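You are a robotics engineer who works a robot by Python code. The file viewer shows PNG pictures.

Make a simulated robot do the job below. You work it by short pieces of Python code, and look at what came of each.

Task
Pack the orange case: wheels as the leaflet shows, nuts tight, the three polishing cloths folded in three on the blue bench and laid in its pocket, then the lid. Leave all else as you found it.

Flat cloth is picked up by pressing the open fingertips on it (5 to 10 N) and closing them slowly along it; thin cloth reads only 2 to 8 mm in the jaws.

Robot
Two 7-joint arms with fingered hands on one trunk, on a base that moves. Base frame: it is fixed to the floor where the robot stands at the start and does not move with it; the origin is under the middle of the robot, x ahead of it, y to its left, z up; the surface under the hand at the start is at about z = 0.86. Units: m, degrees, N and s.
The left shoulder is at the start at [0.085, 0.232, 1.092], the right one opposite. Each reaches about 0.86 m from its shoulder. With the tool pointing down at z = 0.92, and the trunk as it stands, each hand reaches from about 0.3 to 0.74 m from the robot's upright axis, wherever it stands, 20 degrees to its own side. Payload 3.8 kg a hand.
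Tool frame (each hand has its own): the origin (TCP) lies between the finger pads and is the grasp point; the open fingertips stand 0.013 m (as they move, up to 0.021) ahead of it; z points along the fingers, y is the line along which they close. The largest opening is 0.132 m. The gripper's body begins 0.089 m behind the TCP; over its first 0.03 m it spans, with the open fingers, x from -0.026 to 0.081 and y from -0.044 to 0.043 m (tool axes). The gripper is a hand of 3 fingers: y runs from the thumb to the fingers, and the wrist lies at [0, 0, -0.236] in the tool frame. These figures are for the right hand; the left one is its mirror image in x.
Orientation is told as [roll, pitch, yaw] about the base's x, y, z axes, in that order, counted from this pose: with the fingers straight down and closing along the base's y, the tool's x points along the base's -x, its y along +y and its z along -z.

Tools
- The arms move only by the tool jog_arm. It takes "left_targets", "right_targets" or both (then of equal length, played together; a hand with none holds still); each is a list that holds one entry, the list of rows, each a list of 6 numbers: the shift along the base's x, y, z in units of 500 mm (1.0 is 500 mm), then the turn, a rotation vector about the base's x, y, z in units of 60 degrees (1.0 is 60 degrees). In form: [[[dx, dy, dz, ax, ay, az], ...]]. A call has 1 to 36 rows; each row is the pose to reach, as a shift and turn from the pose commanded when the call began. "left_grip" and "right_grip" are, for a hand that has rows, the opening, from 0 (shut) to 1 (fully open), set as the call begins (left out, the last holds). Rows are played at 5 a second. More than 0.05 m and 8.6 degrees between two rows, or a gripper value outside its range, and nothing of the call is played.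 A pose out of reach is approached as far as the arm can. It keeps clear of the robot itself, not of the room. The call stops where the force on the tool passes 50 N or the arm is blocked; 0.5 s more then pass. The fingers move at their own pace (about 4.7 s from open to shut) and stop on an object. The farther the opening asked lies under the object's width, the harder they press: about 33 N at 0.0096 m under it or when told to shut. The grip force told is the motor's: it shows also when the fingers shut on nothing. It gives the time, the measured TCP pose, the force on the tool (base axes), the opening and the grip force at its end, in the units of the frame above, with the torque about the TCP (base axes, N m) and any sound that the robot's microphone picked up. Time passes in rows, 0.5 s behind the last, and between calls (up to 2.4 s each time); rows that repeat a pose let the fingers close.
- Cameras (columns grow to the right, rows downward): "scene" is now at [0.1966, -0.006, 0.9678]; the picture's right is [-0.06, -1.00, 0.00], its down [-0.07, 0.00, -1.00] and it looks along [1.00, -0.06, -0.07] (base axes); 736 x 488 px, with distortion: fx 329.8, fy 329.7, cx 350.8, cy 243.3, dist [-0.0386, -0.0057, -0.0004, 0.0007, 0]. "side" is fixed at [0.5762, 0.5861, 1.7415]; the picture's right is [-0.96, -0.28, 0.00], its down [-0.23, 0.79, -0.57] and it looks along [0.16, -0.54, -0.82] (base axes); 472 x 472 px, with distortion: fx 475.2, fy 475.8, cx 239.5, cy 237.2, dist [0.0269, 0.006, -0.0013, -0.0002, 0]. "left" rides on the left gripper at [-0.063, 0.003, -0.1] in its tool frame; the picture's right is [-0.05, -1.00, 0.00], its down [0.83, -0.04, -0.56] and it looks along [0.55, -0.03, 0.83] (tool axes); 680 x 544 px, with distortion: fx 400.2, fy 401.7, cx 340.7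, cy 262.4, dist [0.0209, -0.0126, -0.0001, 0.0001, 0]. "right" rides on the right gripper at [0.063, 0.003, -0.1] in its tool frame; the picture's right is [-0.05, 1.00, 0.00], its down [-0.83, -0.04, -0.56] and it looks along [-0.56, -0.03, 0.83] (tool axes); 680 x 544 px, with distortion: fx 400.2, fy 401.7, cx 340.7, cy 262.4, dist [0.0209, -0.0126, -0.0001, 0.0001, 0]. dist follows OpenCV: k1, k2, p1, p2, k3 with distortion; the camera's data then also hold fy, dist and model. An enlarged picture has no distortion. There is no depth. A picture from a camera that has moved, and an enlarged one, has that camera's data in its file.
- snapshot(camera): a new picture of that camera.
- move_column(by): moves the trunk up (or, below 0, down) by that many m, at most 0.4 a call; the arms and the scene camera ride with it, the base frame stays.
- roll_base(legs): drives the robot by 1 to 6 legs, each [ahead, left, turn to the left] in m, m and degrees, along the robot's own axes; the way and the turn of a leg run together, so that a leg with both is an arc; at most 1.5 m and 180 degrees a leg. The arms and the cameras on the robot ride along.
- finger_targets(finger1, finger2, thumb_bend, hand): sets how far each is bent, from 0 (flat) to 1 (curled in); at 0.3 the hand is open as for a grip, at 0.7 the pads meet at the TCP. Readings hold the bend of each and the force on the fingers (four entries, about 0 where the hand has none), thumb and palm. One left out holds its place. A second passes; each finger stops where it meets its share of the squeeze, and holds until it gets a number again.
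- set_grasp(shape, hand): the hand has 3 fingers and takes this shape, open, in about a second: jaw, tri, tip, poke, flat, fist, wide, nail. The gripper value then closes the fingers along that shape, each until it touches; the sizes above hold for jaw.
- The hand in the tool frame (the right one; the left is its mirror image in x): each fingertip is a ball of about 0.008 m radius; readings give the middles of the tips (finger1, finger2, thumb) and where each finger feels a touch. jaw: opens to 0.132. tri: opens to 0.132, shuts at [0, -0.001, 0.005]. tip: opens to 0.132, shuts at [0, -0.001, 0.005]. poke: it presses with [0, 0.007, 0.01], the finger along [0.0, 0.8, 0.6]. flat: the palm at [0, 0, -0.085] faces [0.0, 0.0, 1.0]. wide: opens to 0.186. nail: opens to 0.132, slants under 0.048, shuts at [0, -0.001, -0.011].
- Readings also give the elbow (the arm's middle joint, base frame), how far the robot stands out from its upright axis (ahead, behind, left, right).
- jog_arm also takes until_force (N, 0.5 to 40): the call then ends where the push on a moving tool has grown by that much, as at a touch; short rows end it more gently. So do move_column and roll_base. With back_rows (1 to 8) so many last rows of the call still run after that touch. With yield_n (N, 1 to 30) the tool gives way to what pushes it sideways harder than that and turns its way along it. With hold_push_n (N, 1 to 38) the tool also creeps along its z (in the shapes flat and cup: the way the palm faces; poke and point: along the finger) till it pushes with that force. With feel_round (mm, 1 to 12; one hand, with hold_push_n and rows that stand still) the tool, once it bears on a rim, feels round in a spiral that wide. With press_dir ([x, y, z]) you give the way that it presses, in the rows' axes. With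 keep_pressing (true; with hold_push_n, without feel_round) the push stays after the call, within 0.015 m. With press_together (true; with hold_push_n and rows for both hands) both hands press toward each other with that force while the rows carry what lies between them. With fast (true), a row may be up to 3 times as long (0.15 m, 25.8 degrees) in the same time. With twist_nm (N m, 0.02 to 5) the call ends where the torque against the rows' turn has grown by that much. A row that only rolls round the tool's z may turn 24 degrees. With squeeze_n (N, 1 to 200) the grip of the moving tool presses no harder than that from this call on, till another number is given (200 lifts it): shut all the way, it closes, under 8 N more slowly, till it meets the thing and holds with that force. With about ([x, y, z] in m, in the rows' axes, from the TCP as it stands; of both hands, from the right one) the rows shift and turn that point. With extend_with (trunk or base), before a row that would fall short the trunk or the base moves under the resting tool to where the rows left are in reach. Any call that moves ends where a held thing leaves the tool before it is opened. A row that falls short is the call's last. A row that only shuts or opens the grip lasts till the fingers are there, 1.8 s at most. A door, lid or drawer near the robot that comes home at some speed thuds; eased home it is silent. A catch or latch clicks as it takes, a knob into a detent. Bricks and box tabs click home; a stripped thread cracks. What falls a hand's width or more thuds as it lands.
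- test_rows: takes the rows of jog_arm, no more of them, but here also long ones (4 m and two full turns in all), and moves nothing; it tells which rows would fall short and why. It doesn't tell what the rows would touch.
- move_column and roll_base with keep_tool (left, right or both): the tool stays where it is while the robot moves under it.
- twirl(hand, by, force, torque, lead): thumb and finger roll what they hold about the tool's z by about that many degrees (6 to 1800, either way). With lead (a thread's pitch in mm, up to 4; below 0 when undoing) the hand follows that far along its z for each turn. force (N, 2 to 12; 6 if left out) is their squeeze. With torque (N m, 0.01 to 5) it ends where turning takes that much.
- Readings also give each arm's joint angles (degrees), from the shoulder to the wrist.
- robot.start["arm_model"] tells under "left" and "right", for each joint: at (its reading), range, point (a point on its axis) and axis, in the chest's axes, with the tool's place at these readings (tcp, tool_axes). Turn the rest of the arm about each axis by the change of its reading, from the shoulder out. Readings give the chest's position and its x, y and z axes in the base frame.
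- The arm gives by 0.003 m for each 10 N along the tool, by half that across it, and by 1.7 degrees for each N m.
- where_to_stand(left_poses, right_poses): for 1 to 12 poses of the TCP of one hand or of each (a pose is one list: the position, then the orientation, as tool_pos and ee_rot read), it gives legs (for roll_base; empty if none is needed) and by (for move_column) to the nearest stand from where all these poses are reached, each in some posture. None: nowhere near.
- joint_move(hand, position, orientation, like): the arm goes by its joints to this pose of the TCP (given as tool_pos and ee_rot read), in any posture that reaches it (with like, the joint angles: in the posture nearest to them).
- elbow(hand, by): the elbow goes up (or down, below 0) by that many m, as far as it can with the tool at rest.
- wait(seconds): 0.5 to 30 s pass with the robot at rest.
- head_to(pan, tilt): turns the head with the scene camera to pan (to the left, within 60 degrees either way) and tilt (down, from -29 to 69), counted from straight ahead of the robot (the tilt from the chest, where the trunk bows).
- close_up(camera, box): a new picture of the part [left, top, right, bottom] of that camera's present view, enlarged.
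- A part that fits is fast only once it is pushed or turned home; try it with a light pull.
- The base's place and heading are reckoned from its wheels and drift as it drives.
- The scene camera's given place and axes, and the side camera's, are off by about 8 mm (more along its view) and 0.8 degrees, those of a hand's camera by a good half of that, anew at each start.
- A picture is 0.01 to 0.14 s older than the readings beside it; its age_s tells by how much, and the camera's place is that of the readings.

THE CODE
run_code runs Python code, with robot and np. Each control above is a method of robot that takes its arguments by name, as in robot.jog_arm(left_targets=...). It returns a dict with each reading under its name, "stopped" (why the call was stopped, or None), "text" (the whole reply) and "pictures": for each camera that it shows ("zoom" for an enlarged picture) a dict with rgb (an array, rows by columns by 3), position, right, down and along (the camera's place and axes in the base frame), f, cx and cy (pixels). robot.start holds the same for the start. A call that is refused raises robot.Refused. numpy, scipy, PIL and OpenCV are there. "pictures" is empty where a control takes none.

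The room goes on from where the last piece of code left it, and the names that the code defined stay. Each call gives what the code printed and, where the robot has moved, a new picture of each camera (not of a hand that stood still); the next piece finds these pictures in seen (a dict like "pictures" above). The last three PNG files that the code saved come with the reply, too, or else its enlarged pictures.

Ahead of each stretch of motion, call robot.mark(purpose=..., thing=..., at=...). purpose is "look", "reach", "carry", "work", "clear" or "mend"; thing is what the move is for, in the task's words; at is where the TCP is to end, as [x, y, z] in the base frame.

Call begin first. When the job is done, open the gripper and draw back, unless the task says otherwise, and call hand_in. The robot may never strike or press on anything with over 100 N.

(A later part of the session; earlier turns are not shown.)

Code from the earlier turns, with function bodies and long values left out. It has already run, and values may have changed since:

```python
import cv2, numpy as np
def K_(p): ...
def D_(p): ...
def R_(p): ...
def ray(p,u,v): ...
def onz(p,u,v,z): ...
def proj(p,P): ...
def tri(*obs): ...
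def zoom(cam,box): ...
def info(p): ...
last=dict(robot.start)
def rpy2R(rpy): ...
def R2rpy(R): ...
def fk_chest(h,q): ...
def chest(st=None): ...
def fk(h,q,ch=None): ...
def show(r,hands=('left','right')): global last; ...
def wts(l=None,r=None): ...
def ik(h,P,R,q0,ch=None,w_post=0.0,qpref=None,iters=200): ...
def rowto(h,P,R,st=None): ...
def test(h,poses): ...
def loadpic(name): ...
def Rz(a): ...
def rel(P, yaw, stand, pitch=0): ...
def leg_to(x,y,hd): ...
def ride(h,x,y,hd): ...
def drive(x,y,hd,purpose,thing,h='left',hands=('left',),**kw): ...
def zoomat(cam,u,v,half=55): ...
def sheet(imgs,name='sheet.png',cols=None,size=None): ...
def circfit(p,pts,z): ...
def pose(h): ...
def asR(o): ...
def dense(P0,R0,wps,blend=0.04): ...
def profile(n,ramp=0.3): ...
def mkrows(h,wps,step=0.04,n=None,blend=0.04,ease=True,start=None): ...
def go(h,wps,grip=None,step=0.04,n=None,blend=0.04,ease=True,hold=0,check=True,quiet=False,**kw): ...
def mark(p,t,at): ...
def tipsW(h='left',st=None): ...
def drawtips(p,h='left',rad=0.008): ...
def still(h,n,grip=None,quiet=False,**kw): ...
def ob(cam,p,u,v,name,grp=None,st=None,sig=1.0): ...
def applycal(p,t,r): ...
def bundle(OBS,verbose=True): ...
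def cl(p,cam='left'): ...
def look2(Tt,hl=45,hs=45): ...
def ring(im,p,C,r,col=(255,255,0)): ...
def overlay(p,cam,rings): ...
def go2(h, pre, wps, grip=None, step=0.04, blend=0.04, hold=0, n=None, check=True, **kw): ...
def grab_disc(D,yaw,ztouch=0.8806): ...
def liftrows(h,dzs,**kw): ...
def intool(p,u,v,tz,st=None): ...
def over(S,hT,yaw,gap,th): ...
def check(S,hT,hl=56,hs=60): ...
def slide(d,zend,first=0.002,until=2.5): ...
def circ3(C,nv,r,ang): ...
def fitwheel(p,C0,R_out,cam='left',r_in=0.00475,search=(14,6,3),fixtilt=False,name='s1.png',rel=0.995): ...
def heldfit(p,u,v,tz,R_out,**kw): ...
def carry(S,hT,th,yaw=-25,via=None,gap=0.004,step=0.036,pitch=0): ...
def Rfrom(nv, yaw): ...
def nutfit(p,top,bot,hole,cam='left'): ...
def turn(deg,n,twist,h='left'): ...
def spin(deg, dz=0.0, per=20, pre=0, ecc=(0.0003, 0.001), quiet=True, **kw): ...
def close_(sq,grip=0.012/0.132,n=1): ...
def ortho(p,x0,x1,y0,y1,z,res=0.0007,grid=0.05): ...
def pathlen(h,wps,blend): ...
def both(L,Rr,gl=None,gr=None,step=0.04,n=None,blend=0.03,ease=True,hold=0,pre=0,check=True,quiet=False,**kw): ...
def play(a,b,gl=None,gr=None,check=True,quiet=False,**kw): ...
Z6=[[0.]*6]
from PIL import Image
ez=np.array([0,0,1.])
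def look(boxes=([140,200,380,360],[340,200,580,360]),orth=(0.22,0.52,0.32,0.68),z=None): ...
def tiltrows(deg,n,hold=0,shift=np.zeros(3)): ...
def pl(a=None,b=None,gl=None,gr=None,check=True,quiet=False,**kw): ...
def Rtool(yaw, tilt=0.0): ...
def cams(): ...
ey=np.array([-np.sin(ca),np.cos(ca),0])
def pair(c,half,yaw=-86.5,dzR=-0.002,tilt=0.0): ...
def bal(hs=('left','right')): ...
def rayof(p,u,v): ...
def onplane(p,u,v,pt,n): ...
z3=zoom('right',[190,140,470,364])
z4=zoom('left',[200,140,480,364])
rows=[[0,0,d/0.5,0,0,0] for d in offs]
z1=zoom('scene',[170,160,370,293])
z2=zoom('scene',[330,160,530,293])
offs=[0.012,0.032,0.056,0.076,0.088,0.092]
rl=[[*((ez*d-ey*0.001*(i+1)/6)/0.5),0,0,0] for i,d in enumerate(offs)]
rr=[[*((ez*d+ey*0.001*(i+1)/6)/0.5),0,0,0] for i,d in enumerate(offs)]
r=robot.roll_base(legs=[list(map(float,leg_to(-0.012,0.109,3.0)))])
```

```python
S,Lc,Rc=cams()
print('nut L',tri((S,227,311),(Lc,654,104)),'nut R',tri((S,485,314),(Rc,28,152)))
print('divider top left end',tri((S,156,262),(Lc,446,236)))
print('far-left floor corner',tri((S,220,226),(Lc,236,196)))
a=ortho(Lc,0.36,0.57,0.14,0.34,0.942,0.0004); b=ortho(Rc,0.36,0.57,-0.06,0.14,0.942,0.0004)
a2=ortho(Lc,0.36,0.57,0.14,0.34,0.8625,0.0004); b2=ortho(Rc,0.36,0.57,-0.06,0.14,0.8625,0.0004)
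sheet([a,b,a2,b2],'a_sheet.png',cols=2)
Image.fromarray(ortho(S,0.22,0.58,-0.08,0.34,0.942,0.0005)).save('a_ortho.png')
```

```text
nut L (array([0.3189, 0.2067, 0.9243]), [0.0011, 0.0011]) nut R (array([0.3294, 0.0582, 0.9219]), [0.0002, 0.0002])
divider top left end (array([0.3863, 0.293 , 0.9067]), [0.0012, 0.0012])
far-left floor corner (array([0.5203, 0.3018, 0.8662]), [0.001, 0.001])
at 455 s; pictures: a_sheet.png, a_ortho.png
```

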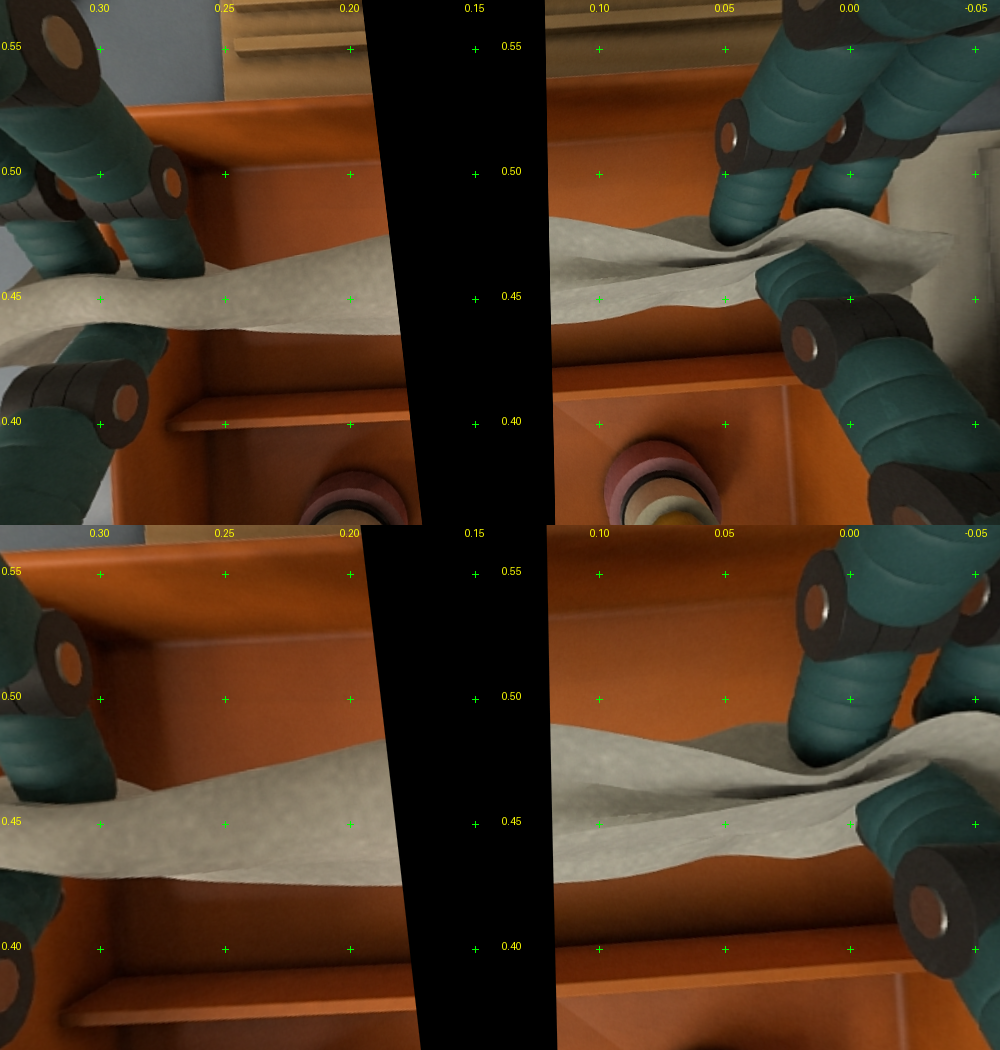

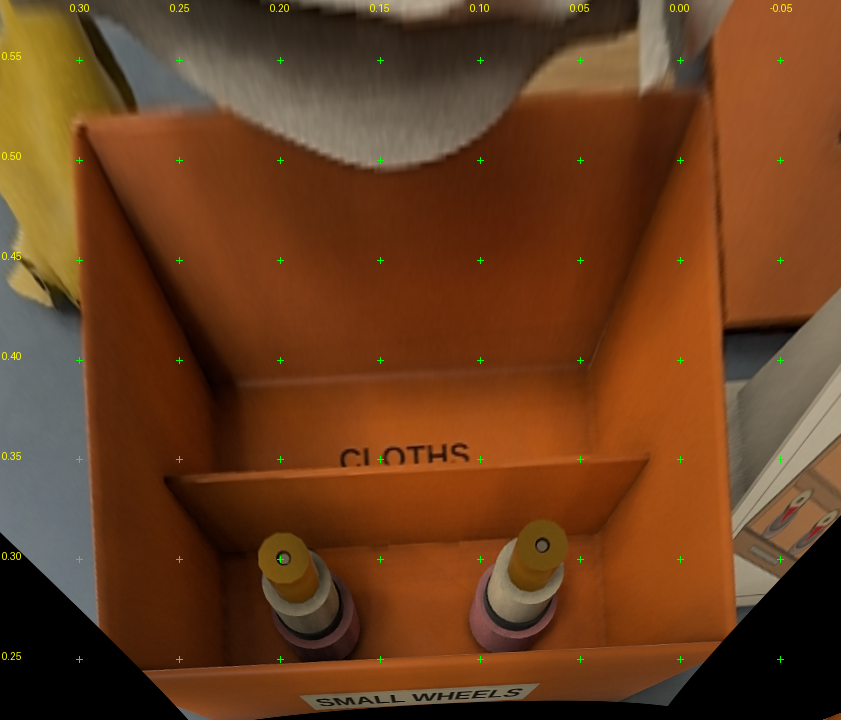

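```python
yw=-86.6
w=[pair([0.472,0.148,0.97],0.095,yw,-0.003,-1),pair([0.476,0.146,0.92],0.095,yw,-0.003,-1),pair([0.463,0.1455,0.899],0.095,yw,-0.003,-1),pair([0.465,0.1455,0.885],0.095,yw,-0.003,-1)]
L=[a for a,b in w]; Rr=[b for a,b in w]
mark('carry','folded beige polishing cloth: into the CLOTHS pocket',L[-1][0]-[0,0,0.007])
r=both(L,Rr,step=0.014,blend=0.012,quiet=True)
T0={h:np.array(last[h+'_torque']) for h in ('left','right')}; F0={h:np.array(last[h+'_wrist_force']) for h in ('left','right')}
z1=zoom('scene',[170,150,370,283]); z2=zoom('scene',[330,150,530,283])
sheet([z['rgb'] for z in (z1,z2)],'a_sheet.png',cols=2)
```

```text
stopped None [0.4596, 0.2399, 0.8859] [0.4706, 0.0511, 0.8831] [-0.5, -0.9, 3.0] [0.9, 1.1, 2.4]
at 458 s; pictures: scene, right, left, side, a_sheet.png
```

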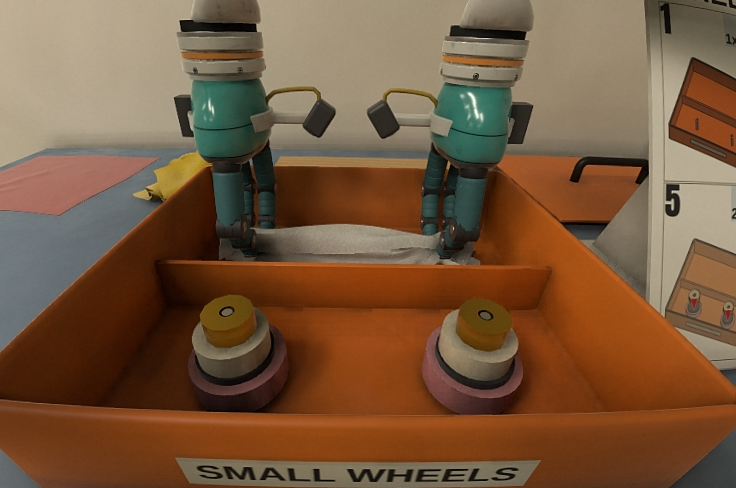

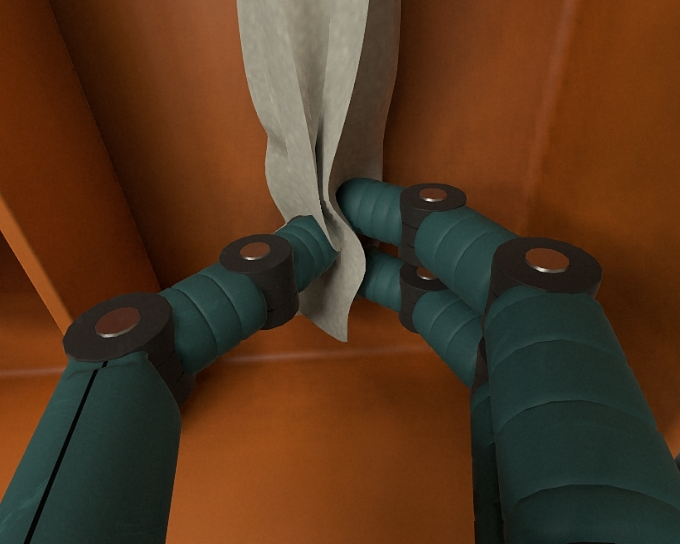

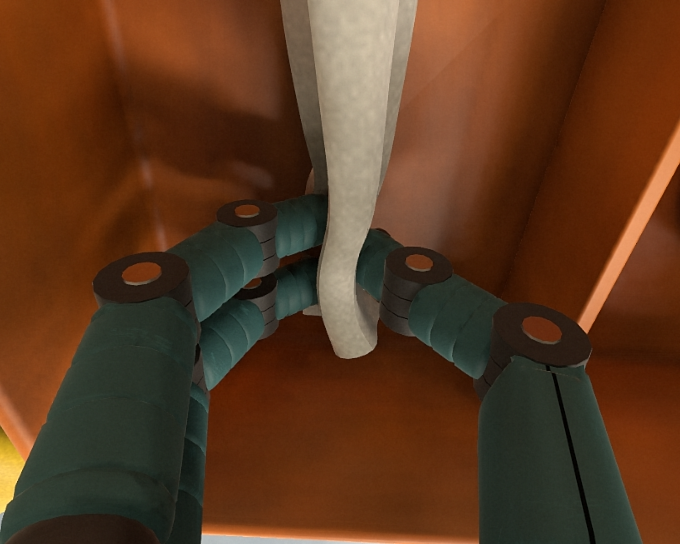

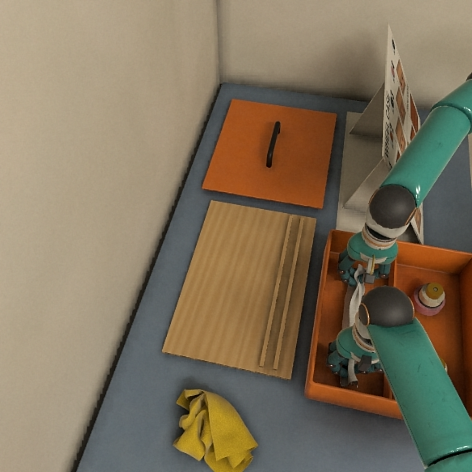

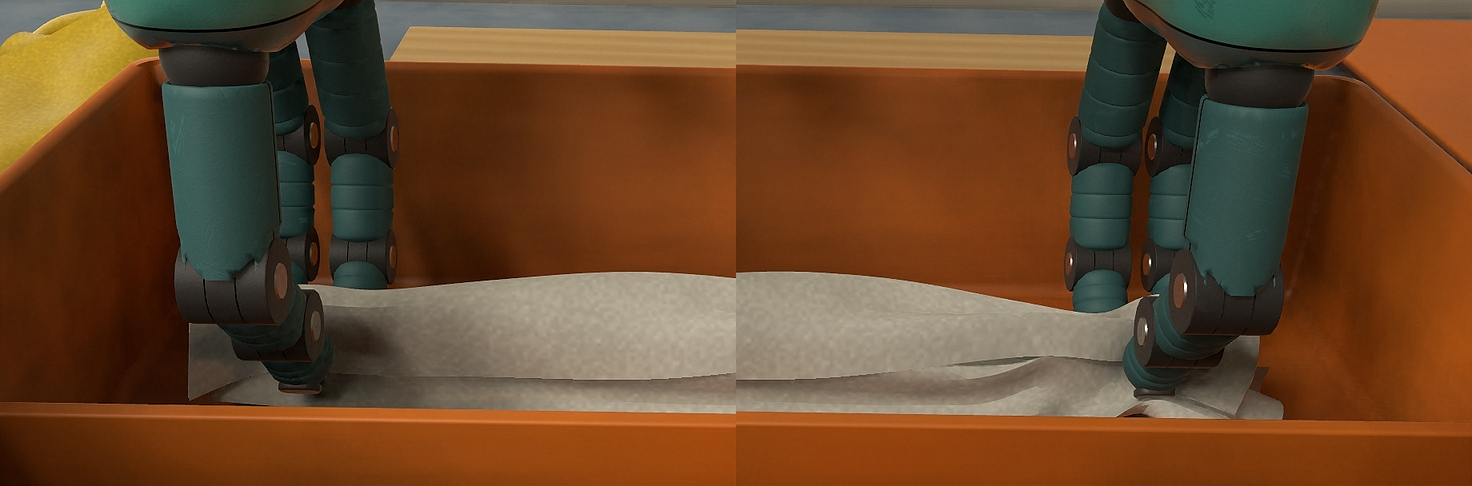

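```python
F0={'left':np.array([-0.3,-0.6,0.4]),'right':np.array([0.1,0.1,0.2])}; T0={'left':np.array([0.08,-0.06,0.01]),'right':np.array([-0.03,0.01,-0.02])}
mark('work','folded beige polishing cloth: spread it flat in the pocket',np.array(last['left_tool_pos'])-[0,0,0.008])
rows=[[0,0,-d/0.5,0,0,0] for d in (0.003,0.005,0.006,0.006,0.006)]
r=pl(rows,rows,hold_push_n=7)
bal()
z1=zoom('scene',[170,150,370,283]); z2=zoom('scene',[330,150,530,283]); z3=zoom('right',[190,110,470,334]); z4=zoom('left',[200,110,480,334])
sheet([z['rgb'] for z in (z1,z2,z4,z3)],'a_sheet.png',cols=2)
```

```text
t 458.7 stopped: None
left pos [0.4579, 0.24, 0.8817] rot [1.1, 0.0, -86.4] F [-3.2, -0.9, 6.4] T [0.1, -0.11, 0.03] gap 0.009 gf 12.4
   q [84.2, 42.6, -76.2, 92.1, -96.4, 82.1, -112.7] elb [0.297, 0.4911, 1.1588] ff [0.1, 0.0, 0.0, 0.1, 0.0, 0.0] tips [[-0.0124, 0.0063, 0.0035], [0.0114, 0.0088, 0.0025], [0.0004, -0.011, 0.0029]]
right pos [0.4709, 0.052, 0.8776] rot [1.2, 0.1, -86.6] F [1.9, 1.7, 6.6] T [-0.07, 0.0, 0.0] gap 0.0047 gf 12.2
   q [88.4, 43.5, -83.1, 91.6, 87.4, -76.7, 66.4] elb [0.3378, -0.2098, 1.1801] ff [0.0, 0.0, 0.1, 0.1, 0.0, 0.1] tips [[0.0123, 0.01, 0.0045], [-0.0116, 0.0113, 0.0038], [-0.0003, -0.0063, 0.0024]]
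base [-0.0132, 0.1204, 3.1] chest [-0.0277, 0.1204, 1.1802] [0.9885, 0.0544, -0.1414] travel [-0.477, 0.004]
  >> left joints allow a turn about the tool's z of: [60.0, -300.0]
  >> right joints allow a turn about the tool's z of: [100.0, -230.0]
left Fz 6.0 cop along y 0.0143 (half span 0.0086) share fingers 1.33 cop x 0.0030
right Fz 6.4 cop along y -0.0024 (half span 0.0082) share fingers 0.36 cop x -0.0091
at 459 s; pictures: scene, right, left, side, a_sheet.png
```

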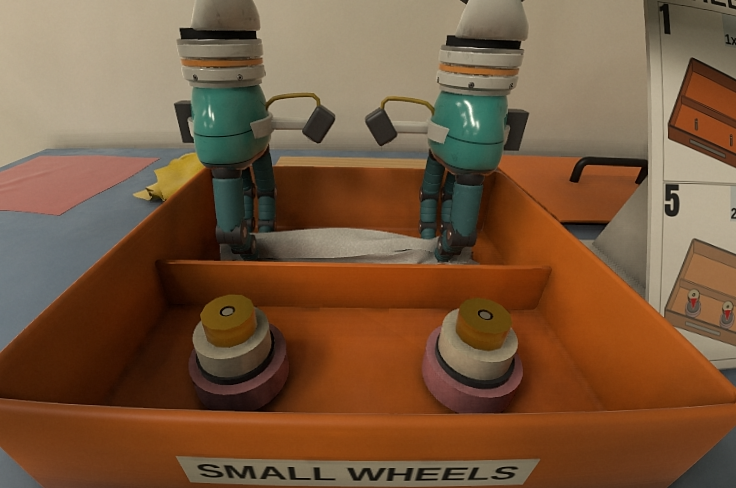

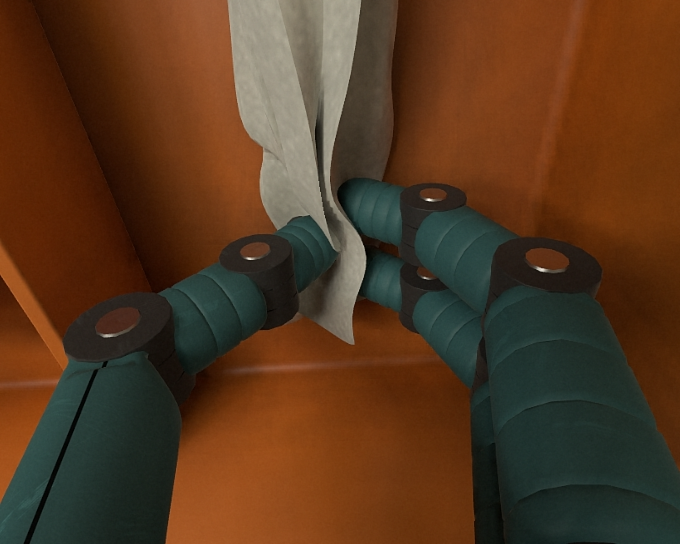

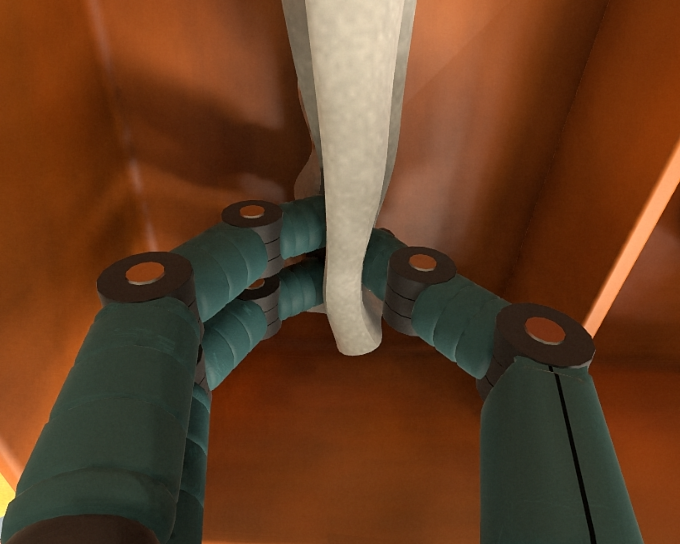

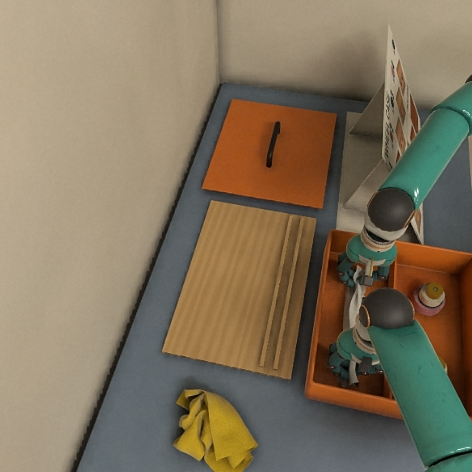

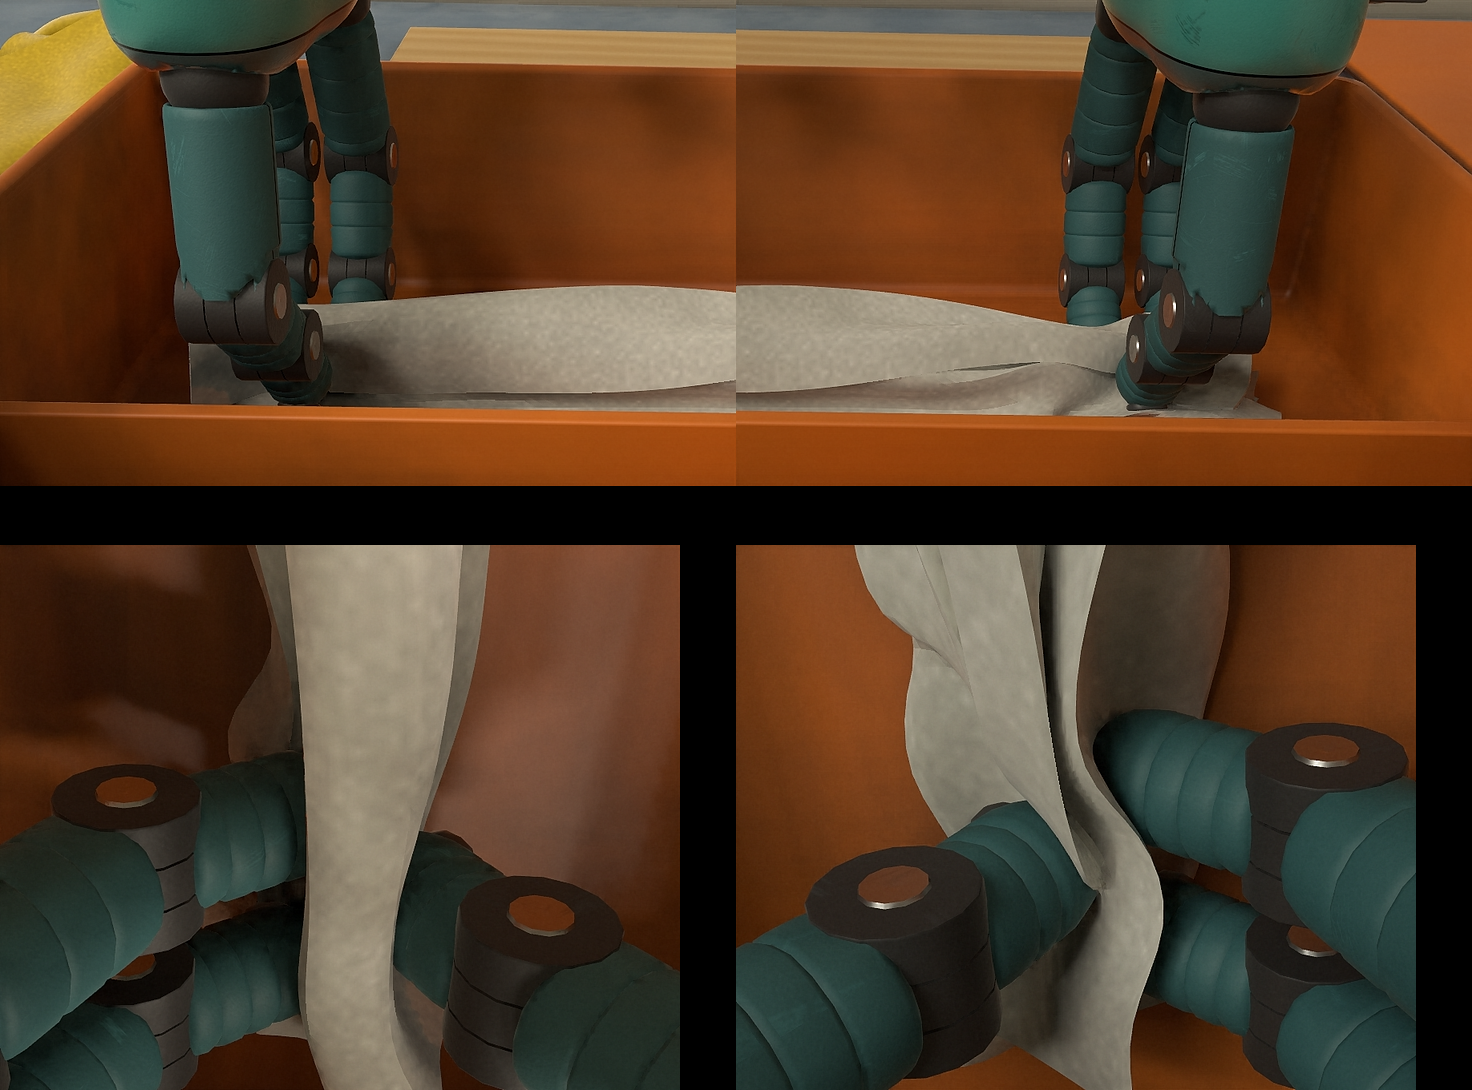

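```python
rows=[[0,0,d/0.5,0,0,0] for d in (0.0015,0.002,0.002,0.002,0.002,0.002,0.002)]
r=pl(rows,rows,0.034/0.132,0.034/0.132)
z1=zoom('scene',[170,150,370,283]); z2=zoom('scene',[330,150,530,283]); z3=zoom('right',[150,20,530,324]); z4=zoom('left',[150,20,530,324])
sheet([z['rgb'] for z in (z1,z2,z4,z3)],'a_sheet.png',cols=2)
```

```text
t 460.2 stopped: None
left pos [0.4595, 0.24, 0.8825] rot [1.1, 0.1, -86.4] F [-0.4, -0.4, 0.5] T [0.07, -0.07, 0.02] gap 0.035 gf 0.0
   q [84.4, 42.6, -76.2, 92.0, -96.3, 82.2, -112.7] elb [0.297, 0.4899, 1.16] ff [0.1, 0.0, 0.2, 0.0, 0.1, 0.0] tips [[-0.0117, 0.0245, 0.0053], [0.013, 0.0245, 0.0052], [-0.0002, -0.0269, 0.0041]]
right pos [0.471, 0.0505, 0.8776] rot [1.0, 0.0, -86.7] F [0.1, 0.2, 0.4] T [-0.04, 0.03, -0.01] gap 0.0343 gf 0.1
   q [88.4, 43.7, -83.1, 91.8, 87.4, -76.9, 66.4] elb [0.338, -0.2111, 1.1802] ff [0.0, 0.0, 0.0, 0.0, 0.1, 0.1] tips [[0.0121, 0.0248, 0.0058], [-0.012, 0.0263, 0.0048], [0.0003, -0.0259, 0.0045]]
base [-0.0132, 0.1204, 3.1] chest [-0.0265, 0.1201, 1.1803] [0.9883, 0.0544, -0.1425] travel [-0.477, 0.004]
  >> left joints allow a turn about the tool's z of: [60.0, -300.0]
  >> right joints allow a turn about the tool's z of: [100.0, -230.0]
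at 460 s; pictures: scene, right, left, side, a_sheet.png
```

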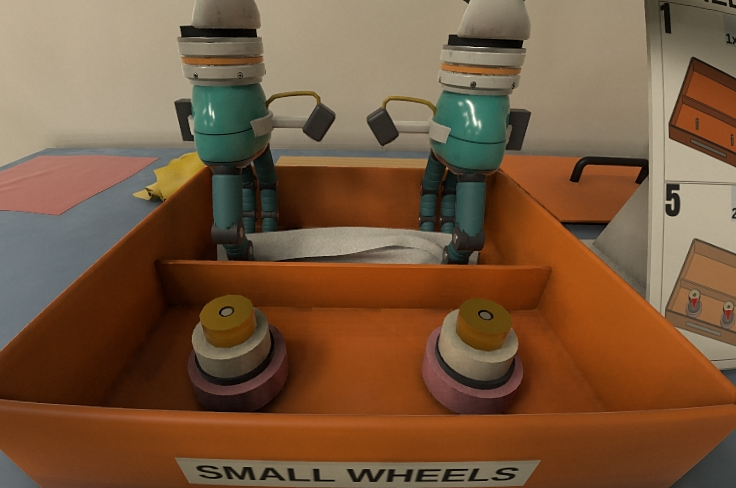

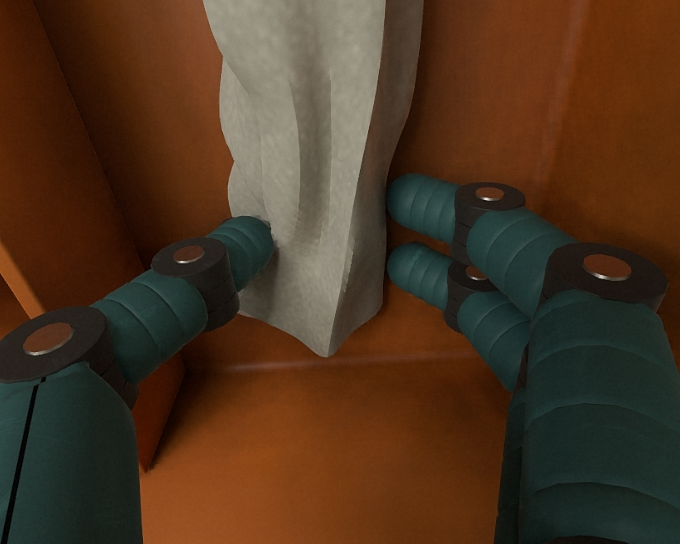

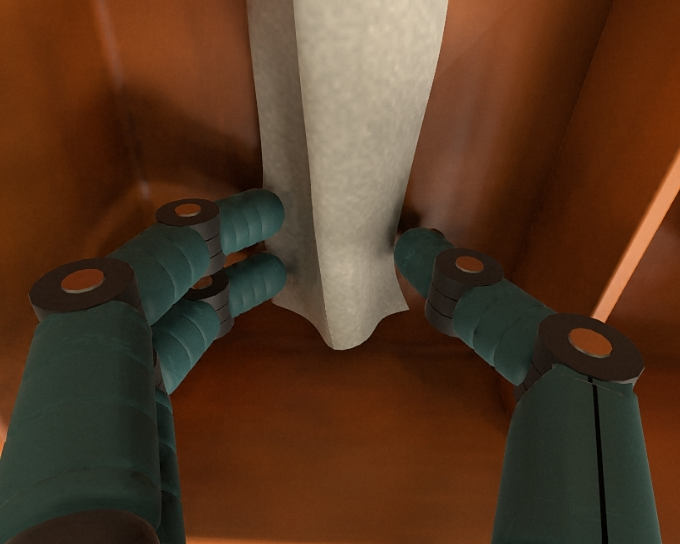

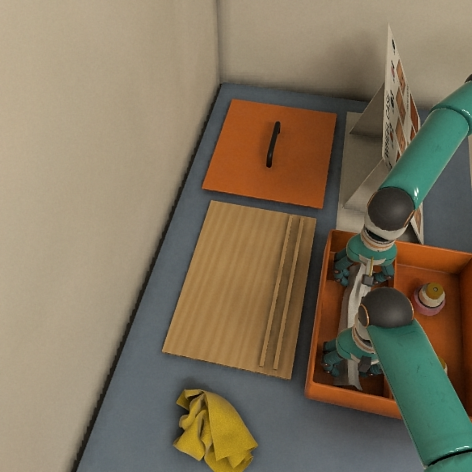

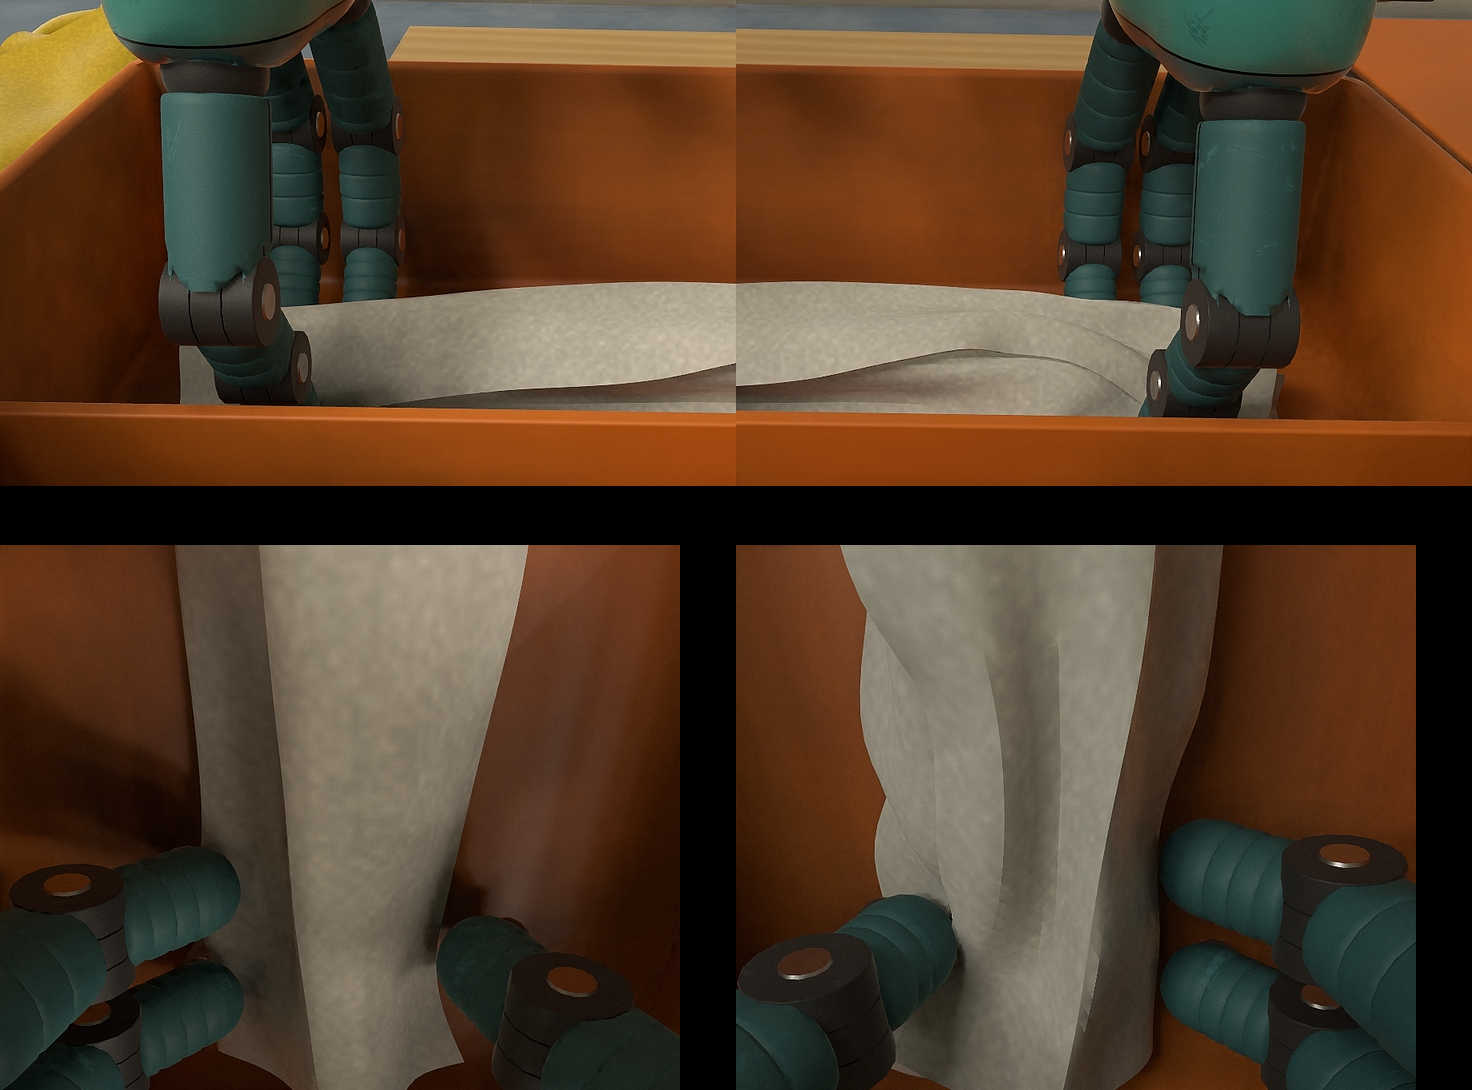

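```python
rows=[[0,0,d/0.5,0,0,0] for d in (0.002,0.008,0.017,0.026,0.032,0.034)]
r=pl(rows,rows,0.04/0.132,0.04/0.132)
S,Lc,Rc=cams()
a=ortho(Lc,0.38,0.55,0.14,0.32,0.872,0.0003); b=ortho(Rc,0.38,0.55,-0.03,0.15,0.872,0.0003)
z1=zoom('scene',[190,190,370,310]); z2=zoom('scene',[330,190,510,310])
sheet([a,b,z1['rgb'],z2['rgb']],'a_sheet.png',cols=2)
```

```text
t 461.8 stopped: None
left pos [0.4597, 0.2402, 0.9167] rot [1.1, 0.1, -86.4] F [-0.3, -0.6, 0.5] T [0.12, -0.07, 0.01] gap 0.0398 gf 0.0
   q [87.0, 44.0, -74.4, 93.2, -93.5, 85.1, -112.5] elb [0.298, 0.493, 1.1781] ff [0.0, 0.0, 0.0, 0.0, 0.0, 0.1] tips [[-0.0123, 0.028, 0.0045], [0.0126, 0.0274, 0.0053], [0.0003, -0.0289, 0.0039]]
right pos [0.4705, 0.0503, 0.9119] rot [1.0, -0.1, -86.7] F [0.3, 0.2, 0.2] T [-0.05, 0.05, -0.02] gap 0.0395 gf 0.0
   q [90.9, 45.3, -81.0, 93.3, 90.0, -80.0, 66.5] elb [0.3369, -0.215, 1.197] ff [0.1, 0.0, 0.1, 0.0, 0.0, 0.0] tips [[0.0119, 0.028, 0.0046], [-0.0126, 0.0275, 0.0048], [0.0006, -0.0291, 0.0044]]
base [-0.0132, 0.1204, 3.1] chest [-0.0264, 0.1201, 1.1803] [0.9883, 0.0544, -0.1426] travel [-0.477, 0.004]
  >> left joints allow a turn about the tool's z of: [60.0, -280.0]
  >> right joints allow a turn about the tool's z of: [100.0, -230.0]
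at 462 s; pictures: scene, right, left, side, a_sheet.png
```

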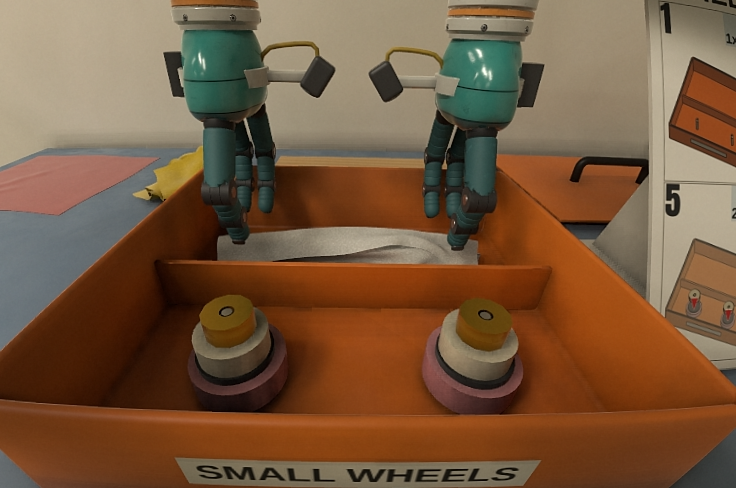

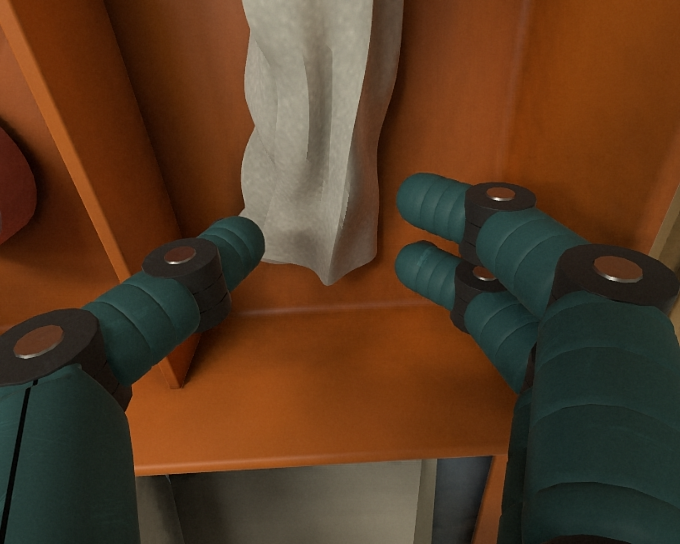

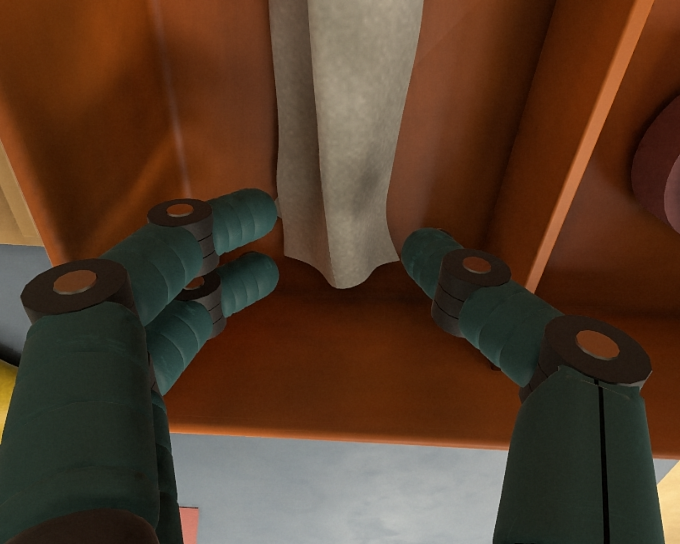

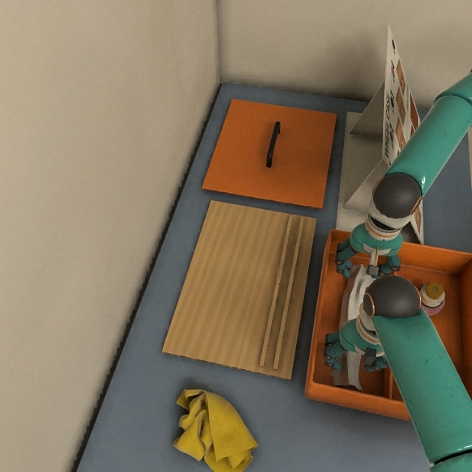

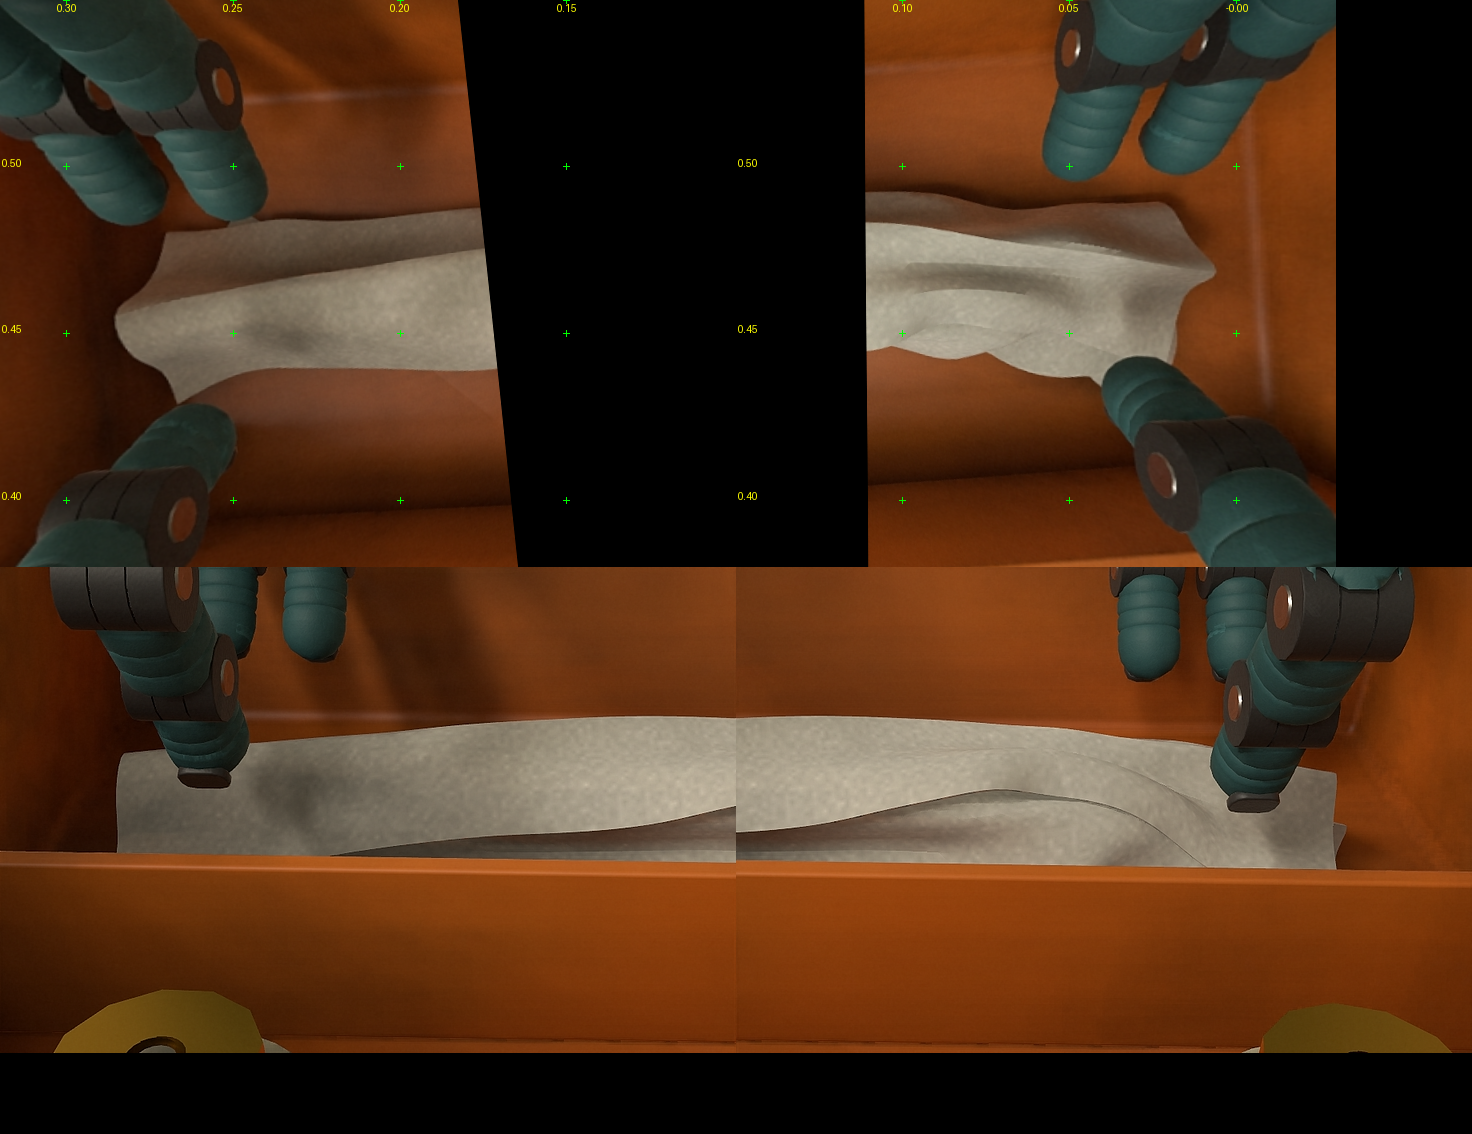

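```python
pL=np.array(last['left_tool_pos']); pR=np.array(last['right_tool_pos'])
dL=np.array([0.463,0.236,0])-pL*[1,1,0]; dR=np.array([0.471,0.055,0])-pR*[1,1,0]
prof=[(0.3,0),(0.7,0),(1,0.002),(1,0.005),(1,0.009),(1,0.013),(1,0.017),(1,0.021),(1,0.025)]
rl=[[*((dL*f-ez*d)/0.5),0,0,0] for f,d in prof]; rr=[[*((dR*f-ez*(d-0.001))/0.5),0,0,0] for f,d in prof]
r=pl(rl,rr,0.014/0.132,0.014/0.132)
def pocketlook():
    S,Lc,Rc=cams()
    a=ortho(Lc,0.38,0.55,0.14,0.32,0.872,0.0003); b=ortho(Rc,0.38,0.55,-0.03,0.15,0.872,0.0003)
    z1=zoom('scene',[190,190,370,280]); z2=zoom('scene',[330,190,510,280])
    sheet([a,b,z1['rgb'],z2['rgb']],'a_sheet.png',cols=2)
pocketlook()
```

```text
t 464.7 stopped: None
left pos [0.4623, 0.2359, 0.8921] rot [1.1, 0.1, -86.4] F [-0.3, -0.6, 0.7] T [0.11, -0.06, 0.01] gap 0.015 gf 0.0
   q [85.3, 42.1, -75.6, 91.3, -95.5, 83.1, -112.9] elb [0.299, 0.4861, 1.165] ff [0.0, 0.0, 0.1, 0.0, 0.1, 0.0] tips [[-0.0116, 0.0149, 0.0053], [0.0122, 0.0148, 0.0052], [0.0002, -0.0165, 0.0044]]
right pos [0.471, 0.0558, 0.8878] rot [1.0, 0.0, -86.7] F [0.2, 0.1, 0.5] T [-0.03, 0.05, -0.03] gap 0.014 gf 0.1
   q [88.9, 43.3, -81.9, 91.7, 87.9, -78.4, 66.7] elb [0.3391, -0.208, 1.183] ff [0.0, 0.0, 0.1, 0.0, 0.0, 0.0] tips [[0.0122, 0.0153, 0.0061], [-0.0116, 0.0151, 0.0055], [0.0003, -0.0162, 0.0039]]
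base [-0.0132, 0.1204, 3.1] chest [-0.0265, 0.1201, 1.1803] [0.9883, 0.0544, -0.1424] travel [-0.477, 0.004]
  >> left joints allow a turn about the tool's z of: [60.0, -290.0]
  >> right joints allow a turn about the tool's z of: [100.0, -230.0]
at 465 s; pictures: scene, right, left, side, a_sheet.png
```

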